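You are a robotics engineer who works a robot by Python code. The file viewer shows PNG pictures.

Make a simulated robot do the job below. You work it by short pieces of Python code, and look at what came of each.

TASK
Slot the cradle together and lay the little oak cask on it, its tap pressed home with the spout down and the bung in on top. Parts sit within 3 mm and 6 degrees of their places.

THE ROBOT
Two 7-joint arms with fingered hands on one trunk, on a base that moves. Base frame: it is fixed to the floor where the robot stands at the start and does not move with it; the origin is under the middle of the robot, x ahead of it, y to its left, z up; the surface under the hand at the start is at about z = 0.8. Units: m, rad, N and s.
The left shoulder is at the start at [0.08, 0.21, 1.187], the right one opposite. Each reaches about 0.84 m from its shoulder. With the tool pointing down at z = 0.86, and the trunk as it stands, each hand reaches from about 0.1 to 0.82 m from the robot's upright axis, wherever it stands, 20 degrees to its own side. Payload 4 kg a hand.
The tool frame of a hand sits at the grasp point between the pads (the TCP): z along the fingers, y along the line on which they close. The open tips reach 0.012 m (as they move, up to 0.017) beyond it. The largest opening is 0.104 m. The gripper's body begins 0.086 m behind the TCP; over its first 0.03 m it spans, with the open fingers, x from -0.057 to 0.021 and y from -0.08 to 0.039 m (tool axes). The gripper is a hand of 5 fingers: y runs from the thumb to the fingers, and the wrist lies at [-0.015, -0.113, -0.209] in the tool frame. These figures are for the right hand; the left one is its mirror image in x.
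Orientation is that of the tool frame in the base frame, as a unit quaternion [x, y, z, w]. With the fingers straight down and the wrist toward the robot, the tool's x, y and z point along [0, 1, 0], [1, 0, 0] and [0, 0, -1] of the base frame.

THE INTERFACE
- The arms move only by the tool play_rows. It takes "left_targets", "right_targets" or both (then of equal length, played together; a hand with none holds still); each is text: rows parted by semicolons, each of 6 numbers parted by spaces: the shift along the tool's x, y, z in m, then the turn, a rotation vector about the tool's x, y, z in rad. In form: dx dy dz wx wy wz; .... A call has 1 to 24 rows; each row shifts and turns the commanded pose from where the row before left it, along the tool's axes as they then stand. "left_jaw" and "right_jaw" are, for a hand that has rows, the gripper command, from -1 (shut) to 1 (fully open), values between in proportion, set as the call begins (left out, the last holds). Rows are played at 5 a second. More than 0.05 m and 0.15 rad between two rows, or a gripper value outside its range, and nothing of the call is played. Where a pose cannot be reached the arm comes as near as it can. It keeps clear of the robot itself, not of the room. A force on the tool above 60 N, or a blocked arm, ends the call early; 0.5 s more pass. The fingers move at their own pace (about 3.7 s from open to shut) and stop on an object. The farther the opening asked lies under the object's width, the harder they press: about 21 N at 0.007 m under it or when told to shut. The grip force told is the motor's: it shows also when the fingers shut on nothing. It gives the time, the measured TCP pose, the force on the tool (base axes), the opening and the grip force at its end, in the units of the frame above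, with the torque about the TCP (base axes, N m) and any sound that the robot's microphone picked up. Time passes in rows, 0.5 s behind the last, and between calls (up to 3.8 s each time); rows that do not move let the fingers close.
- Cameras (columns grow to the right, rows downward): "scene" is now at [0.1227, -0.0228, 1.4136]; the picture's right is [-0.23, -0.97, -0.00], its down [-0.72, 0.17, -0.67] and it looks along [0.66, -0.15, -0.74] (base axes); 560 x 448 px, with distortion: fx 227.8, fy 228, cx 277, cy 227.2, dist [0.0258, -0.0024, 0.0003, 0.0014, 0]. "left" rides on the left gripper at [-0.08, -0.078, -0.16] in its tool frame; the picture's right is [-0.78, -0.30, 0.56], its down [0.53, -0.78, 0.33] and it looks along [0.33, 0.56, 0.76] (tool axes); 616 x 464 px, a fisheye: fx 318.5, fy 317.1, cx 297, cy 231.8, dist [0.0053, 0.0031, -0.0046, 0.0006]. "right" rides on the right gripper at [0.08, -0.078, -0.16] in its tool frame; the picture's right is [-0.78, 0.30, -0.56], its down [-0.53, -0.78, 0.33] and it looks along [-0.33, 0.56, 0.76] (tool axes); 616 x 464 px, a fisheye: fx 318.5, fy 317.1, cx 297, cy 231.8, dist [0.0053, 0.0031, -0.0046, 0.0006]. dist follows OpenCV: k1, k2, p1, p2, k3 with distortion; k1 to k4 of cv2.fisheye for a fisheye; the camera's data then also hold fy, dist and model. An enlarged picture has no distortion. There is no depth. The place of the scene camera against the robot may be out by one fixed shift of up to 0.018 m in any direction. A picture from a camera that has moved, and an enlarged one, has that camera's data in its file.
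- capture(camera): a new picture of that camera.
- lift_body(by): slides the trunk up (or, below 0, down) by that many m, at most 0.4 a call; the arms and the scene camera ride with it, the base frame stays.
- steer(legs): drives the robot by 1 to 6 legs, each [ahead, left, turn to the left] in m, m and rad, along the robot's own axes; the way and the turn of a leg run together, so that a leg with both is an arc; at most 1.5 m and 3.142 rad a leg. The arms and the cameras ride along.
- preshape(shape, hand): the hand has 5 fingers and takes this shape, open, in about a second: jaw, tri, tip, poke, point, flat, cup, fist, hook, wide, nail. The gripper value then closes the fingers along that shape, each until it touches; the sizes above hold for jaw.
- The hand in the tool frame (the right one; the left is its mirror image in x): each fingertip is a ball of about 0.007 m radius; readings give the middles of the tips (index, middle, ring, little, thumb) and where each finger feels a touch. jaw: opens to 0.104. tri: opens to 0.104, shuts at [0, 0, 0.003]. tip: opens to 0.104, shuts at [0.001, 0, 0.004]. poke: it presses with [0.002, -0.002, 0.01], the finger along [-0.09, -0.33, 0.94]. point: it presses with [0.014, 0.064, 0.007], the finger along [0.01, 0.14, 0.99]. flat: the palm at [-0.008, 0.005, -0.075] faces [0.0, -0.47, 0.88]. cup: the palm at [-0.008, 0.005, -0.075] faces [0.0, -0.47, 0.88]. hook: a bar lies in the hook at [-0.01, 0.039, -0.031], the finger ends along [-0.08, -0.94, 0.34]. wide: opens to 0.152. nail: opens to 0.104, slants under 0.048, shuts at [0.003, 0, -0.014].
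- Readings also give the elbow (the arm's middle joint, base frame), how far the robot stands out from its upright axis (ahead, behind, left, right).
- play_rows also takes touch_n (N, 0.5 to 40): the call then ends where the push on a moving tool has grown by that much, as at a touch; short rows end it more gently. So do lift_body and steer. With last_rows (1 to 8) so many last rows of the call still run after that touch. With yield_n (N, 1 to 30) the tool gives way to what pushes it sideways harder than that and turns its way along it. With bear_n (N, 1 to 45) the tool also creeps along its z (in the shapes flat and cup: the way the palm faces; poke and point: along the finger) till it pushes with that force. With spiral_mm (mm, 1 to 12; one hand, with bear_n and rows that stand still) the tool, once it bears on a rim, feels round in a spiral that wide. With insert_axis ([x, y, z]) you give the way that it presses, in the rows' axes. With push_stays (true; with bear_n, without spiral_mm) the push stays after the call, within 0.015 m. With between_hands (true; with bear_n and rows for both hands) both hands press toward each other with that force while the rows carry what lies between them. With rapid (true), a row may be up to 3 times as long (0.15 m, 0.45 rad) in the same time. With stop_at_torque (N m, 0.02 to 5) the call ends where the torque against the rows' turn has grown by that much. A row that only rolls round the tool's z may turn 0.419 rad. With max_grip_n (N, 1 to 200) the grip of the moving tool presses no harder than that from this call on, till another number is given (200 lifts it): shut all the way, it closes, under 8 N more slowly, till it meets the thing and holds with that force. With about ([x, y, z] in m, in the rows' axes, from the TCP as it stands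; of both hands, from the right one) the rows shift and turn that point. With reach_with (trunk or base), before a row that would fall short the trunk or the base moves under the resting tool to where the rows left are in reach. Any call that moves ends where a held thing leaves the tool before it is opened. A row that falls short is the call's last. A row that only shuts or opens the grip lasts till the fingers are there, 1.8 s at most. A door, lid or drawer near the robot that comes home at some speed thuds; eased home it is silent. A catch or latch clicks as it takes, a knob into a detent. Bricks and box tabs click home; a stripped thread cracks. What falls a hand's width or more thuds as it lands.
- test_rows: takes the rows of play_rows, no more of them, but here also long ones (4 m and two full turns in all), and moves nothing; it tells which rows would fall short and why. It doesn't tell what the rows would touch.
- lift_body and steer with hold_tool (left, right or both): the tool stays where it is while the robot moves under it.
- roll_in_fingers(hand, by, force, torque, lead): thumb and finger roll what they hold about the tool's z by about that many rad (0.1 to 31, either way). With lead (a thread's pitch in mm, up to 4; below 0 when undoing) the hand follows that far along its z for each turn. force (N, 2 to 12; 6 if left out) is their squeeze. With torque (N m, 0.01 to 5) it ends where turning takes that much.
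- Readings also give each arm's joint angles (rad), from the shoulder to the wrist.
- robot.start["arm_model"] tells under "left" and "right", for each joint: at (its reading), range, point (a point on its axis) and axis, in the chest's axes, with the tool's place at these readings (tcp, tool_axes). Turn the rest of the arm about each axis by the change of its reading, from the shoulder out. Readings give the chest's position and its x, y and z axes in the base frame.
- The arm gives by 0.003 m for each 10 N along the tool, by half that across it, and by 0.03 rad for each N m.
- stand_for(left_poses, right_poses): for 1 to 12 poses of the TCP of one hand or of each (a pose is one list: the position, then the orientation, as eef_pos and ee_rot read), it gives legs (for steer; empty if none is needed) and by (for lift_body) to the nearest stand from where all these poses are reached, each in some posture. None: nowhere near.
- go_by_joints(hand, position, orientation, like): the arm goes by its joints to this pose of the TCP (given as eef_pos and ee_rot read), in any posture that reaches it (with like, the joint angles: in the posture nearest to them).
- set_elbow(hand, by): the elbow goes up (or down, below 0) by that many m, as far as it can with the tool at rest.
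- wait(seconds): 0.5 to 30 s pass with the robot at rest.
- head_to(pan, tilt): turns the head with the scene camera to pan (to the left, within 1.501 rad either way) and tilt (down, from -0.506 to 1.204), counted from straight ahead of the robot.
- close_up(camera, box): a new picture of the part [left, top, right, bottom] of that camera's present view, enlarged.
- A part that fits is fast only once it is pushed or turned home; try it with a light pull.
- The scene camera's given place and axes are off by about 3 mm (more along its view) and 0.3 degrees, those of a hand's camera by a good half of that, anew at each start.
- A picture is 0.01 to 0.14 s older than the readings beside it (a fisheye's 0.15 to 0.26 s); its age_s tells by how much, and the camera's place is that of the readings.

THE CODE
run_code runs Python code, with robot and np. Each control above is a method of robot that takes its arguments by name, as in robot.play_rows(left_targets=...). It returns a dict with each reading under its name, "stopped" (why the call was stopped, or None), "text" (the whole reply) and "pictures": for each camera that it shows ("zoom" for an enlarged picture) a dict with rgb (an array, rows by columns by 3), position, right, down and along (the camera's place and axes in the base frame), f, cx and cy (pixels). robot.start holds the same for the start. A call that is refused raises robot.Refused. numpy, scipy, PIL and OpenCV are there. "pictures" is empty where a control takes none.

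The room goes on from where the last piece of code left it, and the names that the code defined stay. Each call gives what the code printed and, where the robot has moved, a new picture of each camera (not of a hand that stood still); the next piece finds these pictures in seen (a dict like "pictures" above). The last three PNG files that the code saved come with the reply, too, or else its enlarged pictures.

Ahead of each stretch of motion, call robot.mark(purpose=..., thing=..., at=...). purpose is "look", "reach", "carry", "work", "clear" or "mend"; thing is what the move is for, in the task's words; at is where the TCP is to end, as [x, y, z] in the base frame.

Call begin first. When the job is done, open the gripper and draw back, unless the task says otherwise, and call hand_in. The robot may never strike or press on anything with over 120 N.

Request:
begin()

```text
The code runs in /workdir/runs/start0.
clock: 0.0
left_eef_pos: [0.5357, 0.0817, 1.0799]
left_ee_rot: [0.707, 0.707, 0.0, -0.001]
left_contact_force: [-0.5, -0.1, 0.0]
left_torque: [-0.02, -0.02, -0.01]
left_gripper_width: 0.1037
left_finger_force: 0.0
left_shape: jaw
left_fingertips: [[-0.006, 0.0576, 0.0031], [0.011, 0.0593, 0.0042], [0.0282, 0.0606, 0.0005], [0.0428, 0.0574, -0.0189], [-0.0003, -0.0589, 0.0021]]
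left_joint angles: [-0.494, 1.03, 0.223, 1.679, -0.421, -2.016, -0.002]
left_elbow: [0.2973, 0.089, 1.0157]
right_eef_pos: [0.4802, -0.3481, 1.1435]
right_ee_rot: [0.708, 0.706, 0.0, -0.001]
right_contact_force: [0.1, 0.2, -0.4]
right_torque: [-0.01, 0.0, 0.0]
right_gripper_width: 0.1037
right_finger_force: 0.1
right_shape: jaw
right_fingertips: [[0.0057, 0.0586, 0.0034], [-0.0106, 0.0585, 0.0041], [-0.0279, 0.0587, 0.0006], [-0.0431, 0.0576, -0.0185], [0.0001, -0.0592, 0.0022]]
right_joint angles: [0.922, 1.304, -0.511, 1.716, 0.977, -2.014, 0.25]
right_elbow: [0.2454, -0.4425, 1.0915]
trunk travel left (down, up): [-0.562, 0.278]
robot x, y, heading: [0.0001, -0.0014, 0.003]
stands out: [0.611, 0.27, 0.296, 0.515]
chest position: [0.0032, -0.0019, 1.1862]
chest axes: [[1.0, 0.0, -0.0027], [0.0, 1.0, 0.0013], [0.0027, -0.0013, 1.0]]
head pan, tilt: [-0.232, 0.829]
at 0 s; pictures: scene, right, left
```

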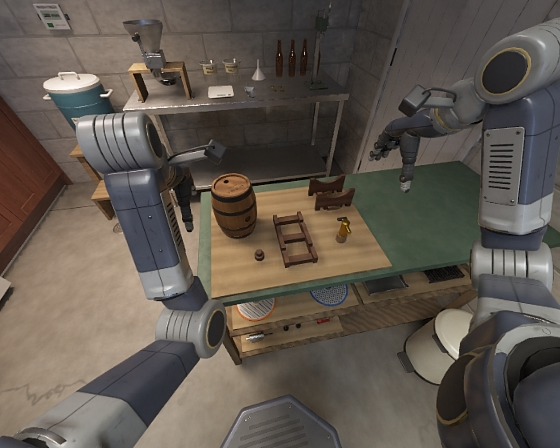

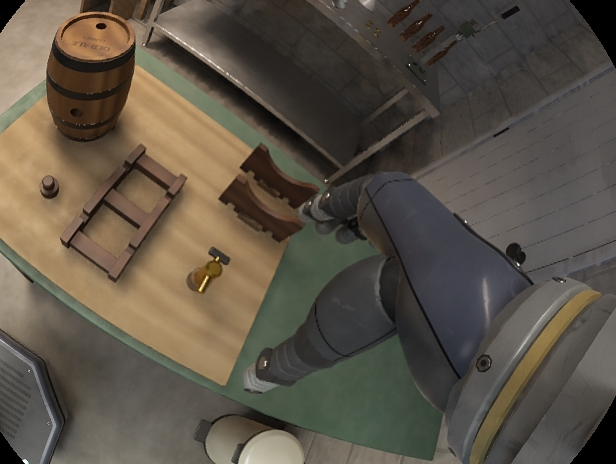

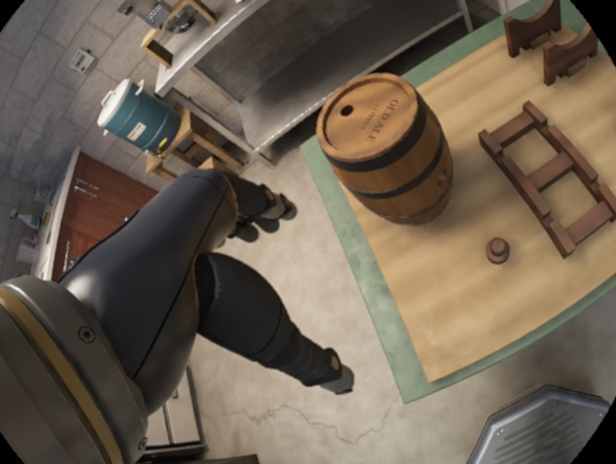

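```python
import numpy as np, cv2
from PIL import Image
print(robot.start.keys())
for k,v in robot.start['pictures'].items():
    print(k,{a:(b if a!='rgb' else b.shape) for a,b in v.items()})
print(robot.start['arm_model'])
Z={}
Z['s1']=robot.close_up(camera='scene',box=[200,160,370,290])['pictures']['zoom']
Z['r1']=robot.close_up(camera='right',box=[30,120,230,300])['pictures']['zoom']
Z['r2']=robot.close_up(camera='right',box=[170,130,330,310])['pictures']['zoom']
for k,v in Z.items(): print(k,{a:(b if a!='rgb' else b.shape) for a,b in v.items()})
```

```text
dict_keys(['stopped', 'text', 'clock', 'left_eef_pos', 'left_ee_rot', 'left_contact_force', 'left_torque', 'left_gripper_width', 'left_finger_force', 'left_shape', 'left_fingertips', 'left_joint angles', 'left_elbow', 'right_eef_pos', 'right_ee_rot', 'right_contact_force', 'right_torque', 'right_gripper_width', 'right_finger_force', 'right_shape', 'right_fingertips', 'right_joint angles', 'right_elbow', 'trunk travel left (down, up)', 'robot x, y, heading', 'stands out', 'chest position', 'chest axes', 'head pan, tilt', 'pictures', 'arm_model'])
scene {'position': array([ 0.1227, -0.0228,  1.4136]), 'right': array([-2.303e-01, -9.731e-01, -6.000e-04]), 'down': array([-0.7197,  0.1707, -0.673 ]), 'along': array([ 0.655 , -0.1545, -0.7397]), 'f': 227.8, 'cx': 277.0, 'cy': 227.2, 'fy': 228.0, 'dist': array([ 0.0258, -0.0024,  0.0003,  0.0014,  0.    ]), 'model': 'radial', 'age_s': 0.076, 'rgb': (448, 560, 3)}
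right {'position': array([ 0.4028, -0.2678,  1.3046]), 'right': array([ 0.2968, -0.777 ,  0.5551]), 'down': array([-0.7777, -0.534 , -0.3317]), 'along': array([ 0.5541, -0.3333, -0.7628]), 'f': 318.5, 'cx': 297.0, 'cy': 231.8, 'fy': 317.1, 'dist': array([ 0.0053,  0.0031, -0.0046,  0.0006]), 'model': 'fisheye', 'age_s': 0.192, 'rgb': (464, 616, 3)}
left {'position': array([ 4.575e-01, -4.000e-04,  1.240e+00]), 'right': array([-0.2974, -0.7757, -0.5567]), 'down': array([-0.777 ,  0.5355, -0.331 ]), 'along': array([ 0.5549,  0.3341, -0.7619]), 'f': 318.5, 'cx': 297.0, 'cy': 231.8, 'fy': 317.1, 'dist': array([ 0.0053,  0.0031, -0.0046,  0.0006]), 'model': 'fisheye', 'age_s': 0.217, 'rgb': (464, 616, 3)}
{'left': {'at': [-0.49306, 1.03062, 0.22288, 1.67953, -0.42097, -2.01498, -0.00157], 'range': [[-1.8675, 1.8675], [-1.15192, 2.16421], [-2.56563, 2.56563], [0.03491, 2.56563], [-2.86234, 2.86234], [-2.00713, 2.00713], [-3.00197, 3.00197]], 'point': [[0.0765, 0.2116, 0.07], [0.0767, 0.2115, 0.0], [0.1449, 0.1749, -0.046], [0.2929, 0.0903, -0.1702], [0.3207, 0.0988, -0.0766], [0.4144, 0.0993, 0.1047], [0.4567, 0.0992, 0.0489]], 'axis': [[-0.0027, 0.0013, 1.0], [-0.4734, -0.8809, -0.0002], [-0.7568, 0.4066, 0.5118], [-0.362, -0.9127, 0.1897], [-0.4589, -0.0026, -0.8885], [0.0012, -1.0, 0.0023], [-0.605, 0.0011, 0.7962]], 'slides': [False, False, False, False, False, False, False], 'tcp': [0.5287, 0.084, -0.1041], 'tool_axes': [[0.0, 1.0, -0.0014], [1.0, 0.0, 0.004], [0.004, -0.0014, -1.0]]}, 'right': {'at': [0.92188, 1.30446, -0.51103, 1.71548, 0.97826, -2.01463, 0.24976], 'range': [[-1.8675, 1.8675], [-1.15192, 2.16421], [-2.56563, 2.56563], [0.03491, 2.56563], [-2.86234, 2.86234], [-2.00713, 2.00713], [-3.00197, 3.00197]], 'point': [[0.0765, -0.2084, 0.0706], [0.0767, -0.2085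, 0.0006], [0.1293, -0.2777, -0.0229], [0.2414, -0.4415, -0.0945], [0.2702, -0.4051, -0.0081], [0.3592, -0.3595, 0.1697], [0.4016, -0.3595, 0.114]], 'axis': [[0.0027, -0.0013, -1.0], [-0.7967, -0.6044, -0.0014], [0.5838, -0.7689, -0.2607], [-0.6184, -0.6292, 0.471], [0.4365, 0.2234, 0.8715], [0.1968, -0.9689, 0.1498], [0.6055, -0.0001, -0.7959]], 'slides': [False, False, False, False, False, False, False], 'tcp': [0.4736, -0.3446, -0.039], 'tool_axes': [[-0.0001, 1.0, -0.0002], [1.0, 0.0001, 0.0046], [0.0046, -0.0002, -1.0]]}}
s1 {'position': array([ 0.1227, -0.0228,  1.4136]), 'right': array([-2.303e-01, -9.731e-01, -6.000e-04]), 'down': array([-0.7197,  0.1707, -0.673 ]), 'along': array([ 0.655 , -0.1545, -0.7397]), 'f': 753.4, 'cx': 254.0, 'cy': 229.9, 'age_s': 0.076, 'rgb': (445, 560, 3)}
r1 {'position': array([ 0.4028, -0.2678,  1.3046]), 'right': array([ 0.2968, -0.777 ,  0.5551]), 'down': array([-0.7777, -0.534 , -0.3317]), 'along': array([ 0.5541, -0.3333, -0.7628]), 'f': 640.7, 'cx': 752.6, 'cy': 373.2, 'age_s': 0.192, 'rgb': (616, 616, 3)}
r2 {'position': array([ 0.4028, -0.2678,  1.3046]), 'right': array([ 0.2968, -0.777 ,  0.5551]), 'down': array([-0.7777, -0.534 , -0.3317]), 'along': array([ 0.5541, -0.3333, -0.7628]), 'f': 997.7, 'cx': 472.1, 'cy': 350.6, 'age_s': 0.192, 'rgb': (616, 616, 3)}
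at 0 s; pictures: 002_zoom.png, 003_zoom.png, 004_zoom.png
```

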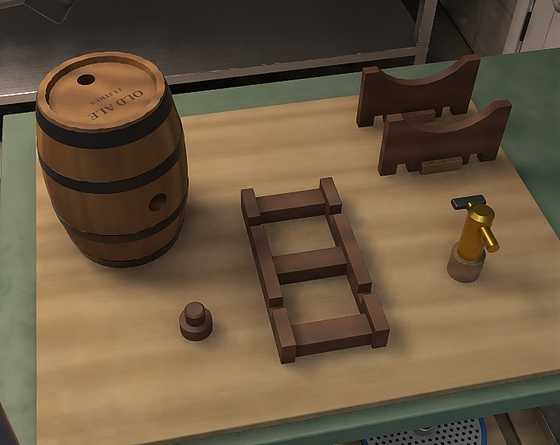

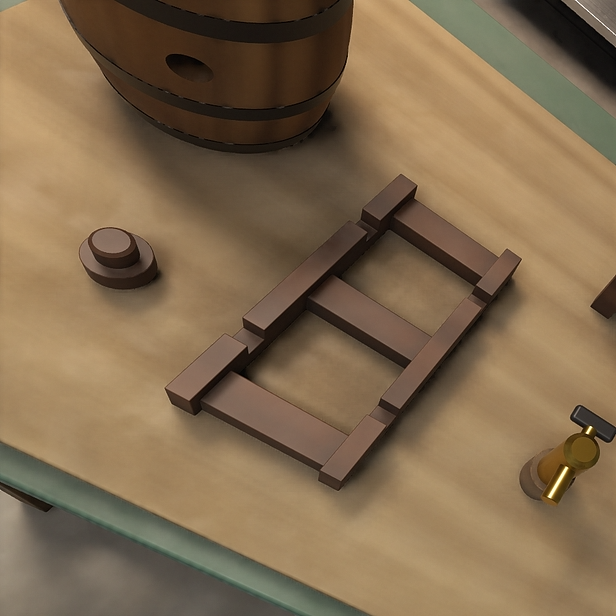

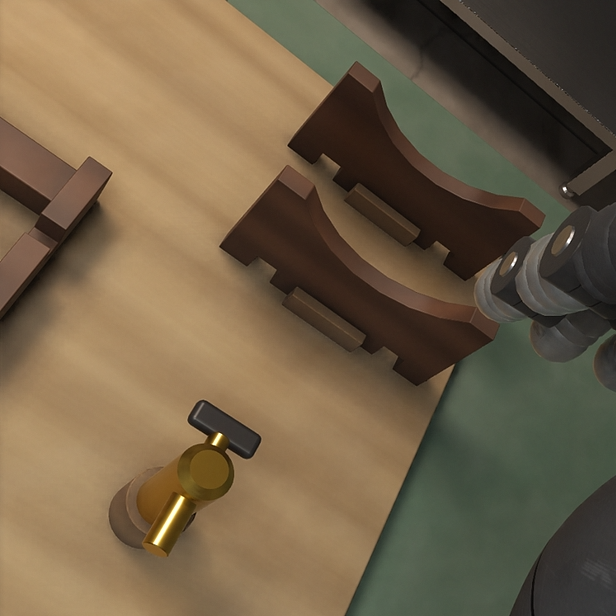

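```python
def zoom(name,cam,box):
    Z[name]=robot.close_up(camera=cam,box=box)['pictures']['zoom']
    return Z[name]
zoom('l1','left',[305,65,470,230])
zoom('l2','left',[460,90,616,275])
zoom('l3','left',[490,0,616,100])
```

```text
at 0 s; pictures: 005_zoom.png, 006_zoom.png, 007_zoom.png
```

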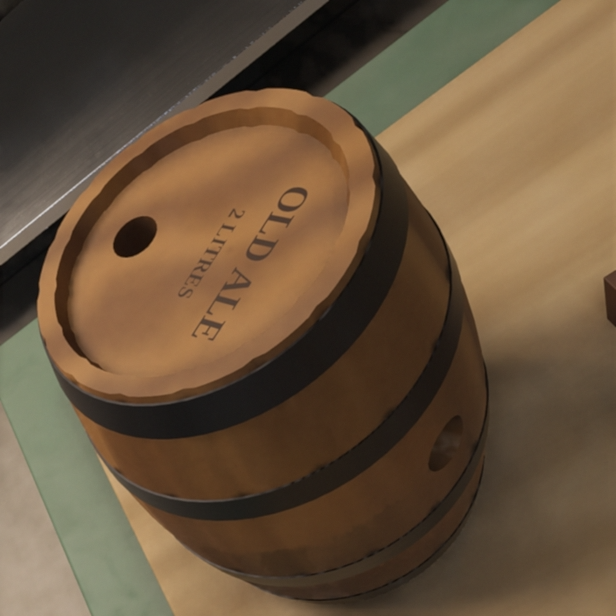

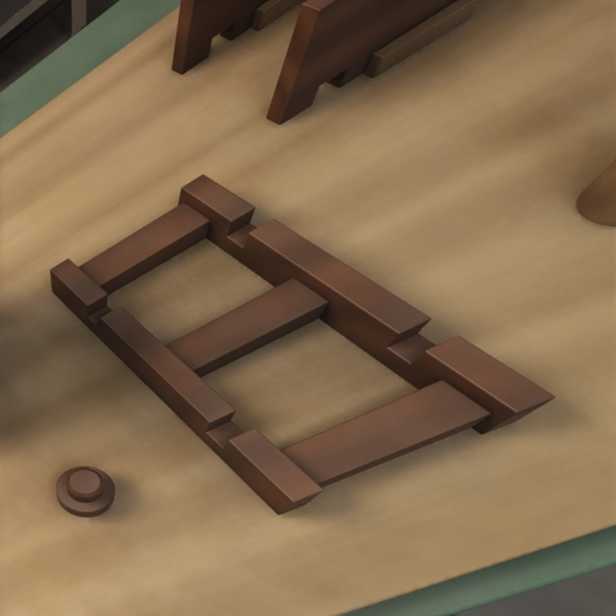

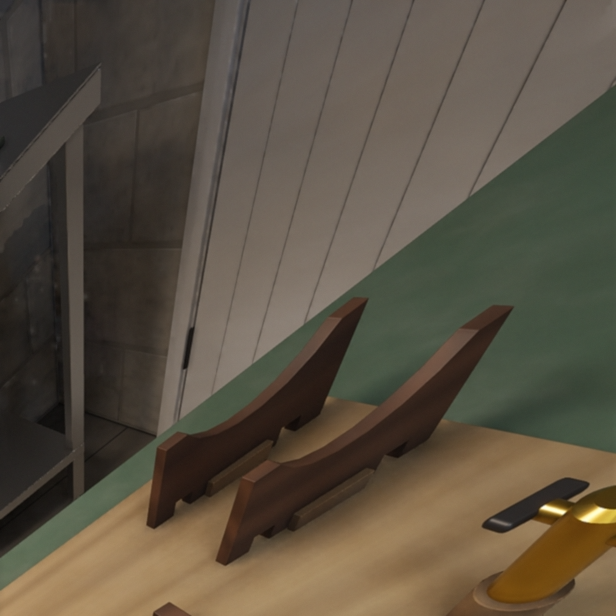

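```python
zoom('s2','scene',[320,205,370,255])
zoom('s3','scene',[300,165,365,220])
zoom('s4','scene',[200,165,280,270])
```

```text
at 0 s; pictures: 008_zoom.png, 009_zoom.png, 010_zoom.png
```

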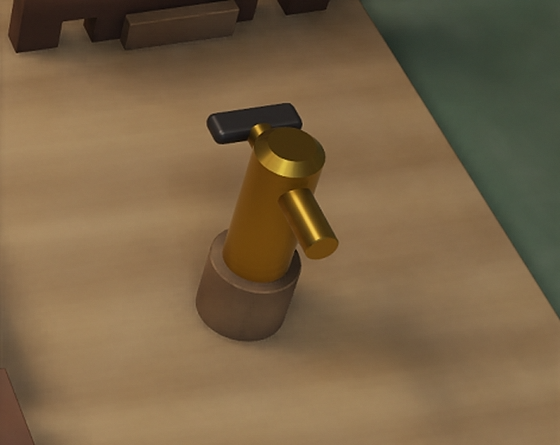

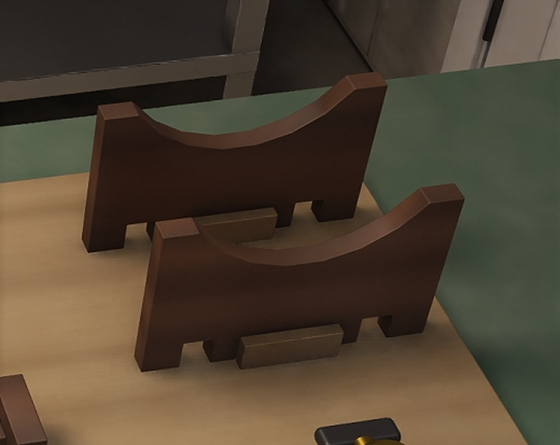

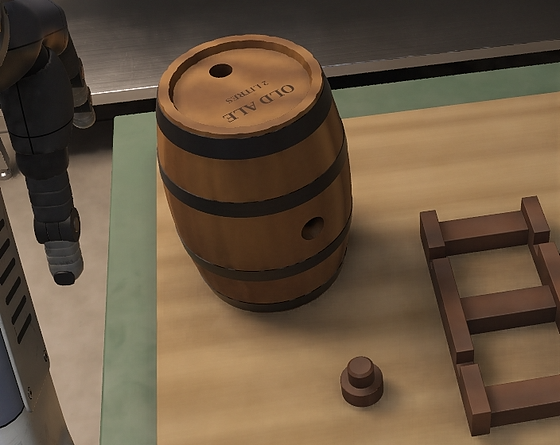

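```python
zoom('rb','right',[25,162,75,212])
zoom('lb','left',[472,225,522,275])
zoom('sb','scene',[245,242,275,268])
```

```text
at 0 s; pictures: 011_zoom.png, 012_zoom.png, 013_zoom.png
```

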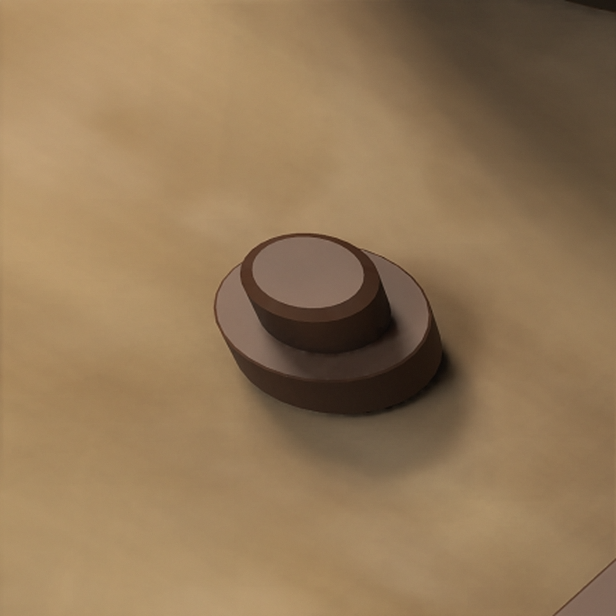

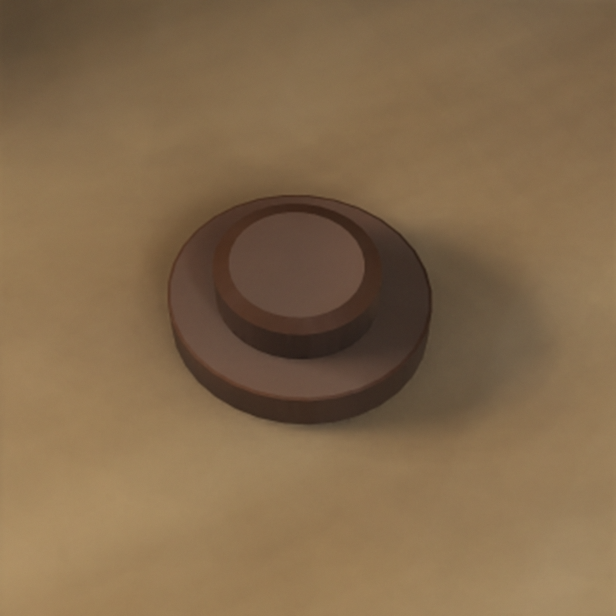

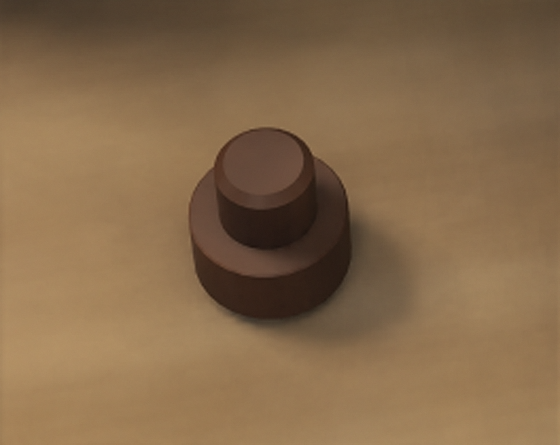

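```python
from scipy.spatial.transform import Rotation as Rot
from scipy.optimize import least_squares
np.set_printoptions(precision=4,suppress=True,linewidth=150)
def camR(p):
    M=np.array([p['right'],p['down'],p['along']],float).T
    U,S,Vt=np.linalg.svd(M); return U@Vt
def ray(p,u,v):
    fx=p['f']; fy=p.get('fy',fx)
    if 'dist' in p and p.get('model'):
        K=np.array([[fx,0,p['cx']],[0,fy,p['cy']],[0,0,1.]])
        pt=np.array([[[u,v]]],float)
        if p['model']=='fisheye': x,y=cv2.fisheye.undistortPoints(pt,K,np.array(p['dist'],float))[0,0]
        else: x,y=cv2.undistortPoints(pt,K,np.array(p['dist'],float))[0,0]
    else: x,y=(u-p['cx'])/fx,(v-p['cy'])/fy
    d=camR(p)@np.array([x,y,1.]); return np.array(p['position'],float),d/np.linalg.norm(d)
def proj(p,P):
    P=np.atleast_2d(np.array(P,float)); Q=(P-np.array(p['position']))@camR(p)
    fx=p['f']; fy=p.get('fy',fx)
    if 'dist' in p and p.get('model'):
        K=np.array([[fx,0,p['cx']],[0,fy,p['cy']],[0,0,1.]])
        if p['model']=='fisheye': return cv2.fisheye.projectPoints(Q[:,None,:].copy(),np.zeros(3),np.zeros(3),K,np.array(p['dist'],float))[0][:,0]
        return cv2.projectPoints(Q,np.zeros(3),np.zeros(3),K,np.array(p['dist'],float))[0][:,0]
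    return np.c_[p['cx']+fx*Q[:,0]/Q[:,2],p['cy']+fy*Q[:,1]/Q[:,2]]
def onz(p,u,v,z):
    o,d=ray(p,u,v); return o+d*(z-o[2])/d[2]
def tri(*obs):
    A=np.zeros((3,3));b=np.zeros(3);rs=[]
    for p,u,v in obs:
        if isinstance(p,str): p=Z[p]
        o,d=ray(p,u,v); M=np.eye(3)-np.outer(d,d); A+=M; b+=M@o; rs.append((o,M))
    X=np.linalg.solve(A,b)
    return X,[round(float(np.linalg.norm(M@(X-o)))*1000,1) for o,M in rs]
print('bung top',tri(('rb',308,272),('lb',296.5,264)))
print('bung top',tri(('rb',308,272),('lb',296.5,264),('sb',263.5,161.5)))
print('tap hole',tri(('l1',135,236.5),(robot.start['pictures']['right'],101,26)))
print('tap hole',tri(('l1',135,236.5),('s4',220,71)))
print('bung hole',tri(('l1',446,443),('r1',190,68)))
print('frame c',tri(('l2',202,175),('r1',508,250)))
print('frame c',tri(('l2',554,397),('r1',335,480)))
print('frame c',tri(('l2',51,270),('r1',402,175)))
print('frame c',tri(('l2',292,502),('r1',165,390)))
print('frame bottom',tri(('l2',281,514),('r1',171,403)))
print('saddle bottom',tri(('l2',279,124),('r2',220,247)))
```

```text
bung top (array([ 0.5546, -0.0671,  0.8526]), [0.6, 0.6])
bung top (array([ 0.5556, -0.0655,  0.8378]), [5.2, 5.2, 6.7])
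tap hole (array([ 0.7294, -0.0045,  0.9994]), [0.9, 0.9])
tap hole (array([ 0.8237, -0.0023,  0.9157]), [3.9, 3.9])
bung hole (array([ 0.6424, -0.0507,  0.912 ]), [0.8, 0.8])
frame c (array([ 0.6898, -0.2359,  0.8641]), [1.3, 1.3])
frame c (array([ 0.4927, -0.2358,  0.8534]), [1.5, 1.5])
frame c (array([ 0.7044, -0.1455,  0.8462]), [0.8, 0.8])
frame c (array([ 0.4974, -0.1372,  0.8465]), [1.1, 1.1])
frame bottom (array([ 0.4969, -0.1374,  0.8228]), [0.7, 0.7])
saddle bottom (array([ 0.7178, -0.3135,  0.8191]), [1.7, 1.7])
at 0 s; pictures: none, as the robot has not moved
```

```python
zoom('rf1','right',[55,195,150,290])
zoom('rf2','right',[105,135,195,225])
zoom('sf','scene',[260,205,330,272])
```

```text
at 0 s; pictures: 014_zoom.png, 015_zoom.png, 016_zoom.png
```

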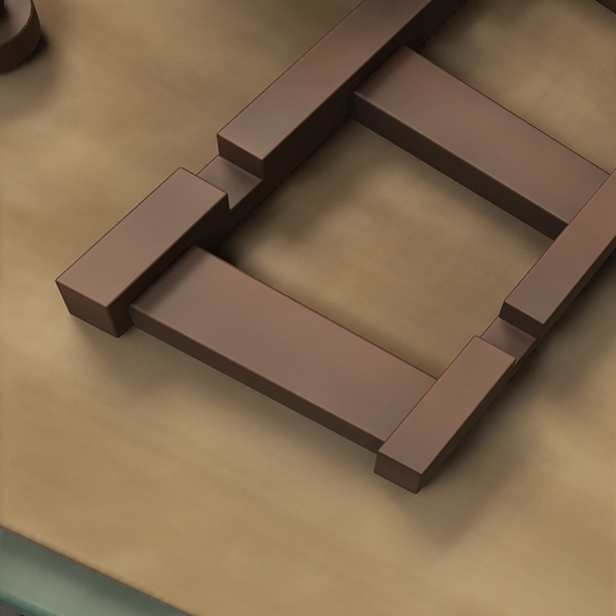

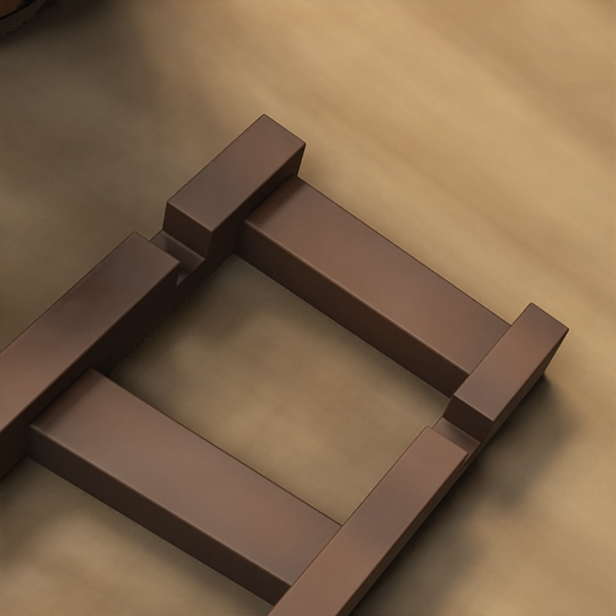

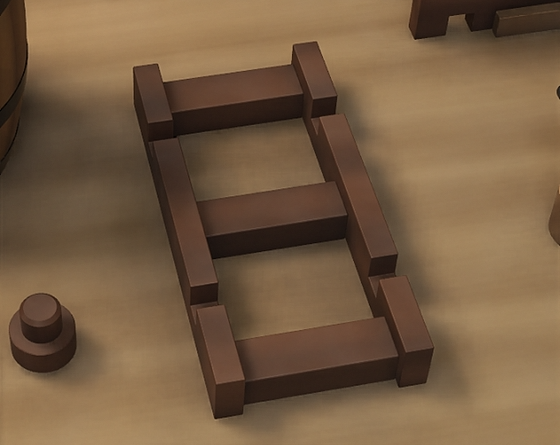

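```python
zoom('lf1','left',[470,90,560,180])
zoom('lf2','left',[530,175,616,261])
zoom('rs','right',[215,138,325,248])
```

```text
at 0 s; pictures: 017_zoom.png, 018_zoom.png, 019_zoom.png
```

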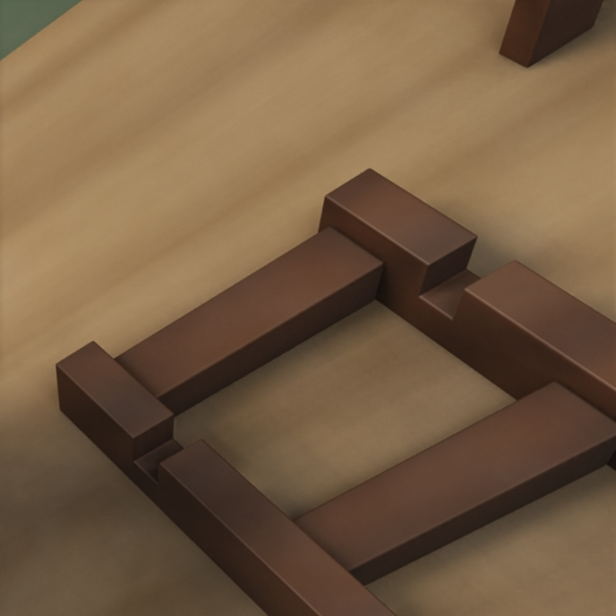

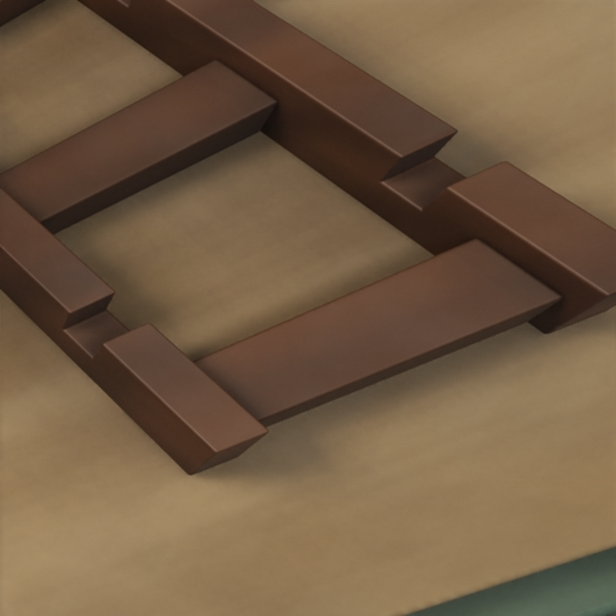

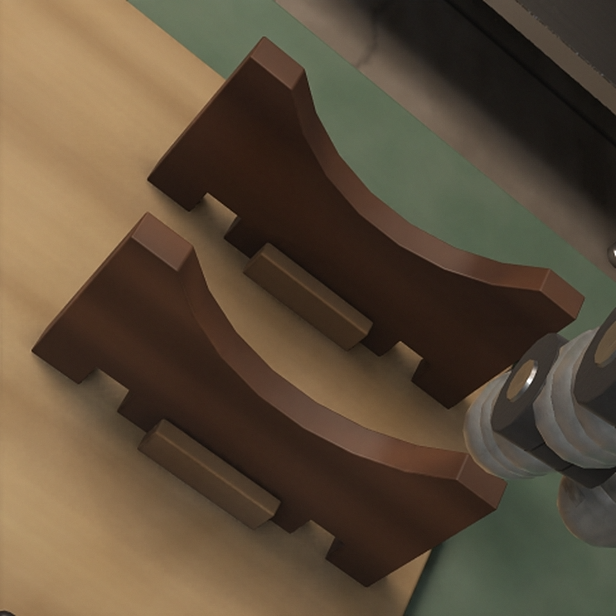

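```python
# frame obs: (pic, iu, iv, level, u, v); iv: 0 left outer,1 left inner,2 right inner,3 right outer ; level 0 top,1 notch,2 bottom
FO=[('rf1',0,0,0,55,281),('rf1',0,1,0,107,307),('rf1',1,0,0,181,167),('rf1',1,1,0,228,194),('rf1',2,0,0,217,134),('rf1',2,1,0,263,161),
('rf1',0,2,0,377,453),('rf1',0,3,0,422,475),('rf1',1,2,0,475,335),('rf1',1,3,0,516,358),('rf1',2,2,0,503,301),('rf1',2,3,0,543,324),
('rf1',0,1,2,118,337),('rf1',0,0,2,70,313),('rf1',0,2,2,374,472),('rf1',0,3,2,417,494),('rf1',2,0,1,220,155),('rf1',2,1,1,263,179),
('rf2',3,0,0,135,232),('rf2',3,1,0,180,261),('rf2',4,0,0,167,202),('rf2',4,1,0,211,230),('rf2',5,0,0,264,114),('rf2',5,1,0,306,143),
('rf2',3,2,0,427,427),('rf2',3,3,0,467,454),('rf2',4,2,0,453,395),('rf2',4,3,0,493,422),('rf2',5,2,0,531,302),('rf2',5,3,0,569,329),
('lf1',5,0,0,56,365),('lf1',5,1,0,93,341),('lf1',4,0,0,133,439),('lf1',4,1,0,173,414),('lf1',3,0,0,159,463),('lf1',3,1,0,200,439),
('lf1',5,2,0,326,195),('lf1',5,3,0,370,168),('lf1',4,2,0,428,265),('lf1',4,3,0,477,237),('lf1',3,2,0,464,290),('lf1',3,3,0,513,261),
('lf2',2,0,0,69,314),('lf2',2,1,0,113,293),('lf2',1,0,0,103,345),('lf2',1,1,0,149,323),('lf2',0,0,0,217,453),('lf2',0,1,0,268,430),
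('lf2',2,2,0,402,157),('lf2',2,3,0,458,131),('lf2',1,2,0,448,187),('lf2',1,3,0,505,161),('lf2',0,2,0,607,294),('lf2',0,0,2,191,475),('lf2',0,2,2,547,333),
('sf',5,0,0,133,67),('sf',5,1,0,158,64),('sf',4,0,0,148,123),('sf',4,1,0,173,120),('sf',3,0,0,152,141),('sf',3,1,0,178,138),('sf',2,0,0,190,287),('sf',2,1,0,218,283),
('sf',1,0,0,196,309),('sf',1,1,0,224,305),('sf',0,0,0,216,383),('sf',0,1,0,245,379),('sf',5,2,0,292,44),('sf',5,3,0,317,41),('sf',4,2,0,311,99),('sf',4,3,0,337,96),
('sf',3,2,0,318,117),('sf',3,3,0,344,114),('sf',2,2,0,370,258),('sf',2,3,0,397,254),('sf',1,2,0,379,279),('sf',1,3,0,407,275),('sf',0,2,0,405,351),('sf',0,3,0,434,347),
('sf',0,0,2,215,418),('sf',0,1,2,243,414),('sf',0,2,2,399,387),('sf',0,3,2,426,383)]
# saddle obs: (pic, k, face(-1 near,+1 far), side(+1 left), which v (0 outer,1 horn inner,2 notch outer,3 notch inner), level(0 top,1 notch top,2 bottom), u,v)
SO=[('rs',0,-1,1,0,0,130,237),('rs',0,1,1,0,0,147,212),('rs',0,-1,1,1,0,178,271),('rs',0,1,1,1,0,193,247),('rs',0,-1,1,0,2,31,350),('rs',0,-1,1,2,2,79,384),('rs',0,-1,1,3,2,117,411),
('rs',0,-1,-1,3,2,292,533),('rs',0,-1,-1,2,2,326,557),('rs',0,-1,-1,0,2,368,587),('rs',0,-1,-1,0,0,497,508),('rs',0,-1,-1,1,0,457,478),('rs',0,1,-1,0,0,507,482),
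('rs',0,-1,1,2,1,97,368),('rs',0,-1,-1,3,1,310,519),
('rs',1,-1,1,0,0,249,57),('rs',1,1,1,0,0,264,36),('rs',1,-1,1,1,0,292,91),('rs',1,1,1,1,0,305,70),('rs',1,-1,1,0,2,147,179),('rs',1,-1,1,2,2,188,211),('rs',1,-1,1,3,2,223,238),
('rs',1,-1,-1,3,2,380,357),('rs',1,-1,-1,2,2,411,379),('rs',1,-1,-1,0,2,449,409),('rs',1,-1,-1,0,0,576,319),('rs',1,-1,-1,1,0,540,290),('rs',1,1,-1,0,0,585,297),('rs',1,1,-1,1,0,550,269),
('s3',0,-1,1,0,0,159,238),('s3',0,1,1,0,0,156,222),('s3',0,-1,1,1,0,199,233),('s3',0,-1,1,0,2,140,372),('s3',0,1,1,0,2,135,355),('s3',0,-1,1,2,2,179,367),('s3',0,-1,1,3,2,210,362),('s3',0,-1,-1,2,2,388,338),('s3',0,-1,-1,0,2,423,333),
('s3',0,-1,-1,0,0,465,197),('s3',0,1,-1,0,0,456,183),('s3',0,-1,-1,1,0,428,202),('s3',0,-1,1,2,1,182,344),('s3',0,-1,-1,2,1,392,315),
('s3',1,-1,1,0,0,102,119),('s3',1,1,1,0,0,98,105),('s3',1,-1,1,1,0,139,115),('s3',1,-1,1,0,2,87,253),('s3',1,-1,1,2,2,124,248),('s3',1,-1,-1,0,2,354,218),('s3',1,-1,-1,0,0,387,85),('s3',1,1,-1,0,0,379,71),('s3',1,-1,-1,1,0,353,89),
('l3',0,-1,1,0,2,224,566),('l3',0,1,1,0,2,215,560),('l3',1,-1,1,0,2,154,529),('l3',1,1,1,0,2,146,525),('l3',0,-1,-1,0,0,514,307),('l3',1,-1,-1,0,0,368,298),('lf1',0,-1,1,0,2,527,68),('lf1',0,1,1,0,2,499,53)]
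camof=lambda n:{'r':'right','l':'left','s':'scene'}[n[0]]
def corr(p,c):
    q=dict(p); R0=camR(p); R=R0@Rot.from_rotvec(c[3:]).as_matrix()
    q['position']=np.array(p['position'])+R0@c[:3]; q['right'],q['down'],q['along']=R.T; return q
def unpack(x):
    d={}
    d['cam']={'right':x[0:6],'left':x[6:12],'scene':x[12:18]}
    d['zt']=x[18]; d['f']=x[19:22]; d['fd']=x[22:29]; d['s']=x[29:35].reshape(2,3); d['sd']=x[35:42]
    return d
def fpt(d,iu,iv,lv):
    L,un,g,vo,vi,h,hn=d['fd']; u=[-L,-un-g/2,-un+g/2,un-g/2,un+g/2,L][iu]; v=[vo,vi,-vi,-vo][iv]; z=[h,hn,0][lv]
    cx,cy,a=d['f']; return np.array([cx+u*np.cos(a)-v*np.sin(a),cy+u*np.sin(a)+v*np.cos(a),d['zt']+z])
def spt(d,k,fa,si,iv,lv):
    t,v0,v1,v2,v3,h,hn=d['sd']; u=fa*t/2; v=si*[v0,v1,v2,v3][iv]; z=[h,hn,0][lv]
    cx,cy,a=d['s'][k]; return np.array([cx+u*np.cos(a)-v*np.sin(a),cy+u*np.sin(a)+v*np.cos(a),d['zt']+z])
def res(x):
    d=unpack(x); r=[]
    C={n:corr(Z[n],d['cam'][camof(n)]) for n in set([o[0] for o in FO+SO])}
    for n,iu,iv,lv,u,v in FO: r+=list(proj(C[n],fpt(d,iu,iv,lv))[0]-[u,v])
    for n,k,fa,si,iv,lv,u,v in SO: r+=list(proj(C[n],spt(d,k,fa,si,iv,lv))[0]-[u,v])
    for c,(sp,sr) in dict(right=(.0015,.003),left=(.0015,.003),scene=(.012,.005)).items():
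        r+=list(d['cam'][c][:3]/sp)+list(d['cam'][c][3:]/sr)
    return np.array(r)
x0=np.r_[np.zeros(18),.82,.6,-.19,-.04,.103,.06,.013,.05,.036,.024,.012,.72,-.39,0,.78,-.39,0,.012,.07,.05,.05,.035,.08,.012]
S=least_squares(res,x0,x_scale=0.001,loss='soft_l1'); D=unpack(S.x)
for k,v in D.items(): print(k,v)
r=res(S.x); print(np.sqrt(np.mean(r**2)),np.abs(r).max())
for o,e in zip(FO+SO,r[:-18].reshape(-1,2)):
    if np.abs(e).max()>2: print(o,e)
cov=np.linalg.inv(S.jac.T@S.jac); print(np.sqrt(np.diag(cov))[18:]*1000)
```

```text
cam {'right': array([ 0.0004, -0.0004, -0.0005,  0.0029, -0.0008,  0.0004]), 'left': array([ 0.0006,  0.0005,  0.0005,  0.0016, -0.0017,  0.0024]), 'scene': array([ 0.0012, -0.0135,  0.0005,  0.0029, -0.0031,  0.001 ])}
zt 0.8212209032124776
f [ 0.5986 -0.1904 -0.0374]
fd [0.1029 0.0541 0.0133 0.0508 0.0377 0.0285 0.0134]
s [[ 0.7195 -0.382  -0.0344]
 [ 0.8078 -0.3853 -0.0357]]
sd [0.0111 0.0707 0.0538 0.0519 0.0366 0.0808 0.0139]
0.7088316297789763 3.8773655397562266
('rf2', 4, 1, 0, 211, 230) [0.7891 2.1835]
('lf2', 2, 1, 0, 113, 293) [ 2.1962 -1.0353]
('s3', 0, -1, 1, 0, 0, 159, 238) [ 3.8774 -0.1729]
('s3', 0, -1, -1, 2, 2, 388, 338) [-2.0158 -1.3098]
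('s3', 1, -1, 1, 0, 0, 102, 119) [2.344 0.789]
[4.2615 2.1265 1.3838 2.3793 0.9181 0.4889 0.1676 0.4463 0.3338 0.406  0.8439 3.1814 2.6016 3.0315 3.9557 2.6996 3.3258 0.2228 0.6593 0.5192 0.5024
 0.3786 0.7327 0.4261]
at 0 s; pictures: none, as the robot has not moved
```

```python
CC=D['cam']
def C(n): return corr(Z[n],CC[camof(n)])
def tr(*obs): return tri(*[(C(n),u,v) for n,u,v in obs])
print('bung top',tr(('rb',308,272),('lb',296.5,264),('sb',263.5,161.5)))
print('tap hole',tr(('l1',135,236.5),('s4',220,71)))
print('bung hole',tr(('l1',446,443),('r1',190,68),('s4',313,228)))
zoom('rc','right',[40,8,145,145])
zoom('rt','right',[178,240,238,300])
zoom('sc','scene',[203,168,268,243])
```

```text
bung top (array([ 0.5545, -0.0662,  0.8544]), [0.1, 0.1, 0.2])
tap hole (array([ 0.7285, -0.0043,  1.0008]), [0.3, 0.3])
bung hole (array([ 0.6416, -0.0502,  0.9143]), [0.2, 0.1, 0.3])
at 0 s; pictures: 020_zoom.png, 021_zoom.png, 022_zoom.png
```

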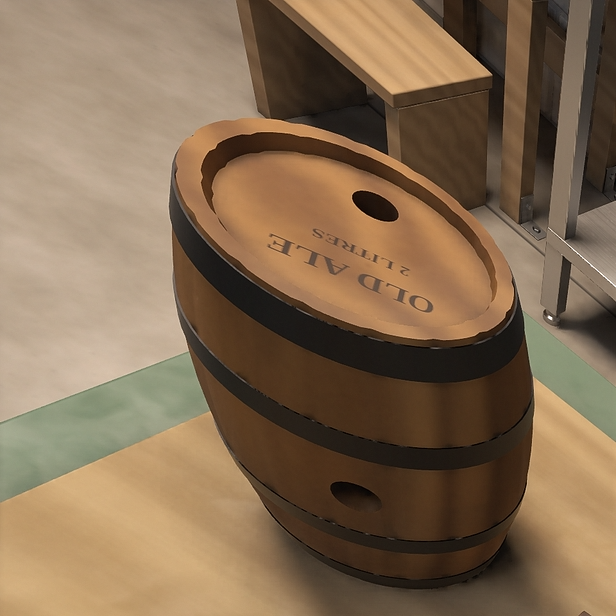

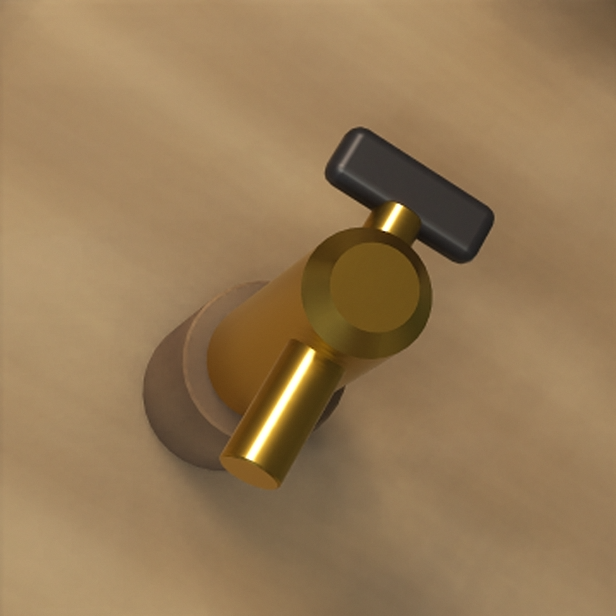

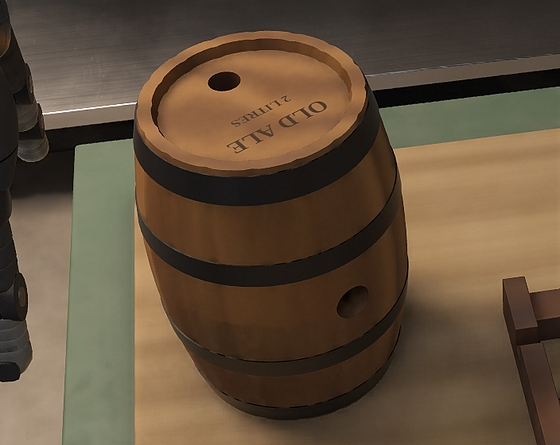

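```python
TH,_e=tr(('l1',135,236.5),('sc',224,81),('rc',375,206)); print('tap hole',TH,_e)
BH,_e=tr(('l1',446,443),('rc',356,496),('sc',353,302)); print('bung hole',BH,_e)
# rim circle fit
rim={'l1':[(38,300),(50,352),(100,392),(160,397),(250,370),(330,300),(372,225),(376,160),(340,108),(275,88),(200,103),(120,152),(65,218)],
'rc':[(175,165),(195,131),(250,118),(330,133),(420,178),(485,232),(513,290),(500,325),(440,343),(370,334),(290,300),(220,250),(185,205)],
'sc':[(137,112),(150,78),(190,47),(260,31),(320,40),(358,64),(366,90),(352,127),(310,157),(250,170),(190,165),(150,143)]}
def rr(x):
    r=[]
    for n,ps in rim.items():
        for u,v in ps: r.append(np.linalg.norm(onz(C(n),u,v,x[2])[:2]-x[:2])-x[3])
    return np.array(r)*1000
s=least_squares(rr,[.7,-.02,1.01,.058],x_scale=.001); print('rim',s.x,rr(s.x).round(1))
CK=s.x
print('tap hole rel',TH-CK[:3],np.linalg.norm((TH-CK[:3])[:2]),np.degrees(np.arctan2(*(TH-CK[:3])[1::-1])))
print('bung hole rel',BH-CK[:3],np.linalg.norm((BH-CK[:3])[:2]),np.degrees(np.arctan2(*(BH-CK[:3])[1::-1])))
def dist(n,a,b,z): return np.linalg.norm(onz(C(n),*a,z)-onz(C(n),*b,z))
print('tap hole d',dist('sc',(207.5,82),(241,80),TH[2]))
print('bung plug d',dist('sb',(214,170),(315,167),.852),'top d',dist('sb',(223,162),(304,161),.8544),'head d',dist('sb',(189,217),(351,210),.837))
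print('bung head top',tr(('lb',300,297),('rb',323,313),('sb',270,213)))
TT,_e=tr(('rt',374,287),('s2',293,145)); print('tap top',TT,_e)
print('spout end',tr(('rt',250,473),('s2',321,248)))
print('handle ends',tr(('rt',343,153),('s2',213,124)),tr(('rt',479,234),('s2',296,113)))
print('tap d',dist('rt',(302,293),(432,293),TT[2]-.004),dist('rt',(329,287),(420,287),TT[2]))
print('holder top',onz(C('s2'),255,259,.85),dist('s2',(209,255),(301,262),.85))
def circ(c,r,n=(0,0,1),N=72):
    n=np.array(n,float); n/=np.linalg.norm(n); a=np.cross(n,[0.3,0.5,0.81]); a/=np.linalg.norm(a); b=np.cross(n,a); t=np.linspace(0,2*np.pi,N)
    return np.array(c)+r*(np.outer(np.cos(t),a)+np.outer(np.sin(t),b))
def overlay(p,curves,fn,sc=1,col=(0,255,0)):
    im=cv2.resize(np.ascontiguousarray(p['rgb']),None,fx=sc,fy=sc,interpolation=cv2.INTER_CUBIC)
    for c in curves:
        uv=(proj(p,c)+.5)*sc-.5
        if len(uv)==1: cv2.circle(im,tuple(int(a) for a in uv[0]*16),32,(255,0,255),-1,cv2.LINE_AA,4)
        else: cv2.polylines(im,[(uv*16).astype(np.int32)],False,col,1,cv2.LINE_AA,4)
    if fn: Image.fromarray(im).save(fn)
    return im
ZT=D['zt']
nb=np.r_[(BH-CK[:3])[:2],0]; Rb=np.linalg.norm(nb); nb/=Rb
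H=CK[2]-ZT
cs=[circ([CK[0],CK[1],ZT+H/2+H/2*t],Rb-(Rb-CK[3])*t*t) for t in np.linspace(-1,1,9)]+[circ(TH,.009),circ(BH,.0095,nb)]
overlay(C('sc'),cs,'o1.png',2); overlay(C('l1'),cs,'o2.png',2);overlay(C('rc'),cs,'o3.png',2)
```

```text
tap hole [ 0.7274 -0.0046  1.002 ] [0.0, 0.1, 0.1]
bung hole [ 0.6414 -0.0501  0.9145] [0.1, 0.4, 0.5]
rim [ 0.7025 -0.0177  1.0074  0.0573] [ 0.2 -0.2 -0.2 -0.2  1.2  0.2  0.  -0.3 -0.8  0.   0.8  1.1  0.5 -0.5  0.1  0.6  0.2 -1.6 -0.6 -0.4  0.1  0.1  0.8 -0.  -0.2 -0.5 -0.4 -0.4  0.6
  0.3 -0.4  0.4 -0.6 -0.   0.6 -0.5 -0.1  0.1]
tap hole rel [ 0.0248  0.0131 -0.0055] 0.028095882551817435 27.840864705008446
bung hole rel [-0.0611 -0.0324 -0.093 ] 0.06915945334854792 -152.09170283268978
tap hole d 0.01709438307982008
bung plug d 0.019524109533890745 top d 0.015627106432171998 head d 0.031807263683018124
bung head top (array([ 0.5541, -0.0664,  0.8382]), [0.3, 0.2, 0.3])
tap top [ 0.5633 -0.3468  0.9105] [0.4, 0.4]
spout end (array([ 0.5285, -0.3454,  0.8947]), [0.2, 0.2])
handle ends (array([ 0.5891, -0.3315,  0.8984]), [0.6, 0.6]) (array([ 0.5883, -0.3625,  0.8982]), [0.3, 0.3])
tap d 0.02441621327643798 0.016999268944794053
holder top [ 0.5629 -0.3462  0.85  ] 0.03357082450946753
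at 0 s; pictures: o1.png, o2.png, o3.png
```

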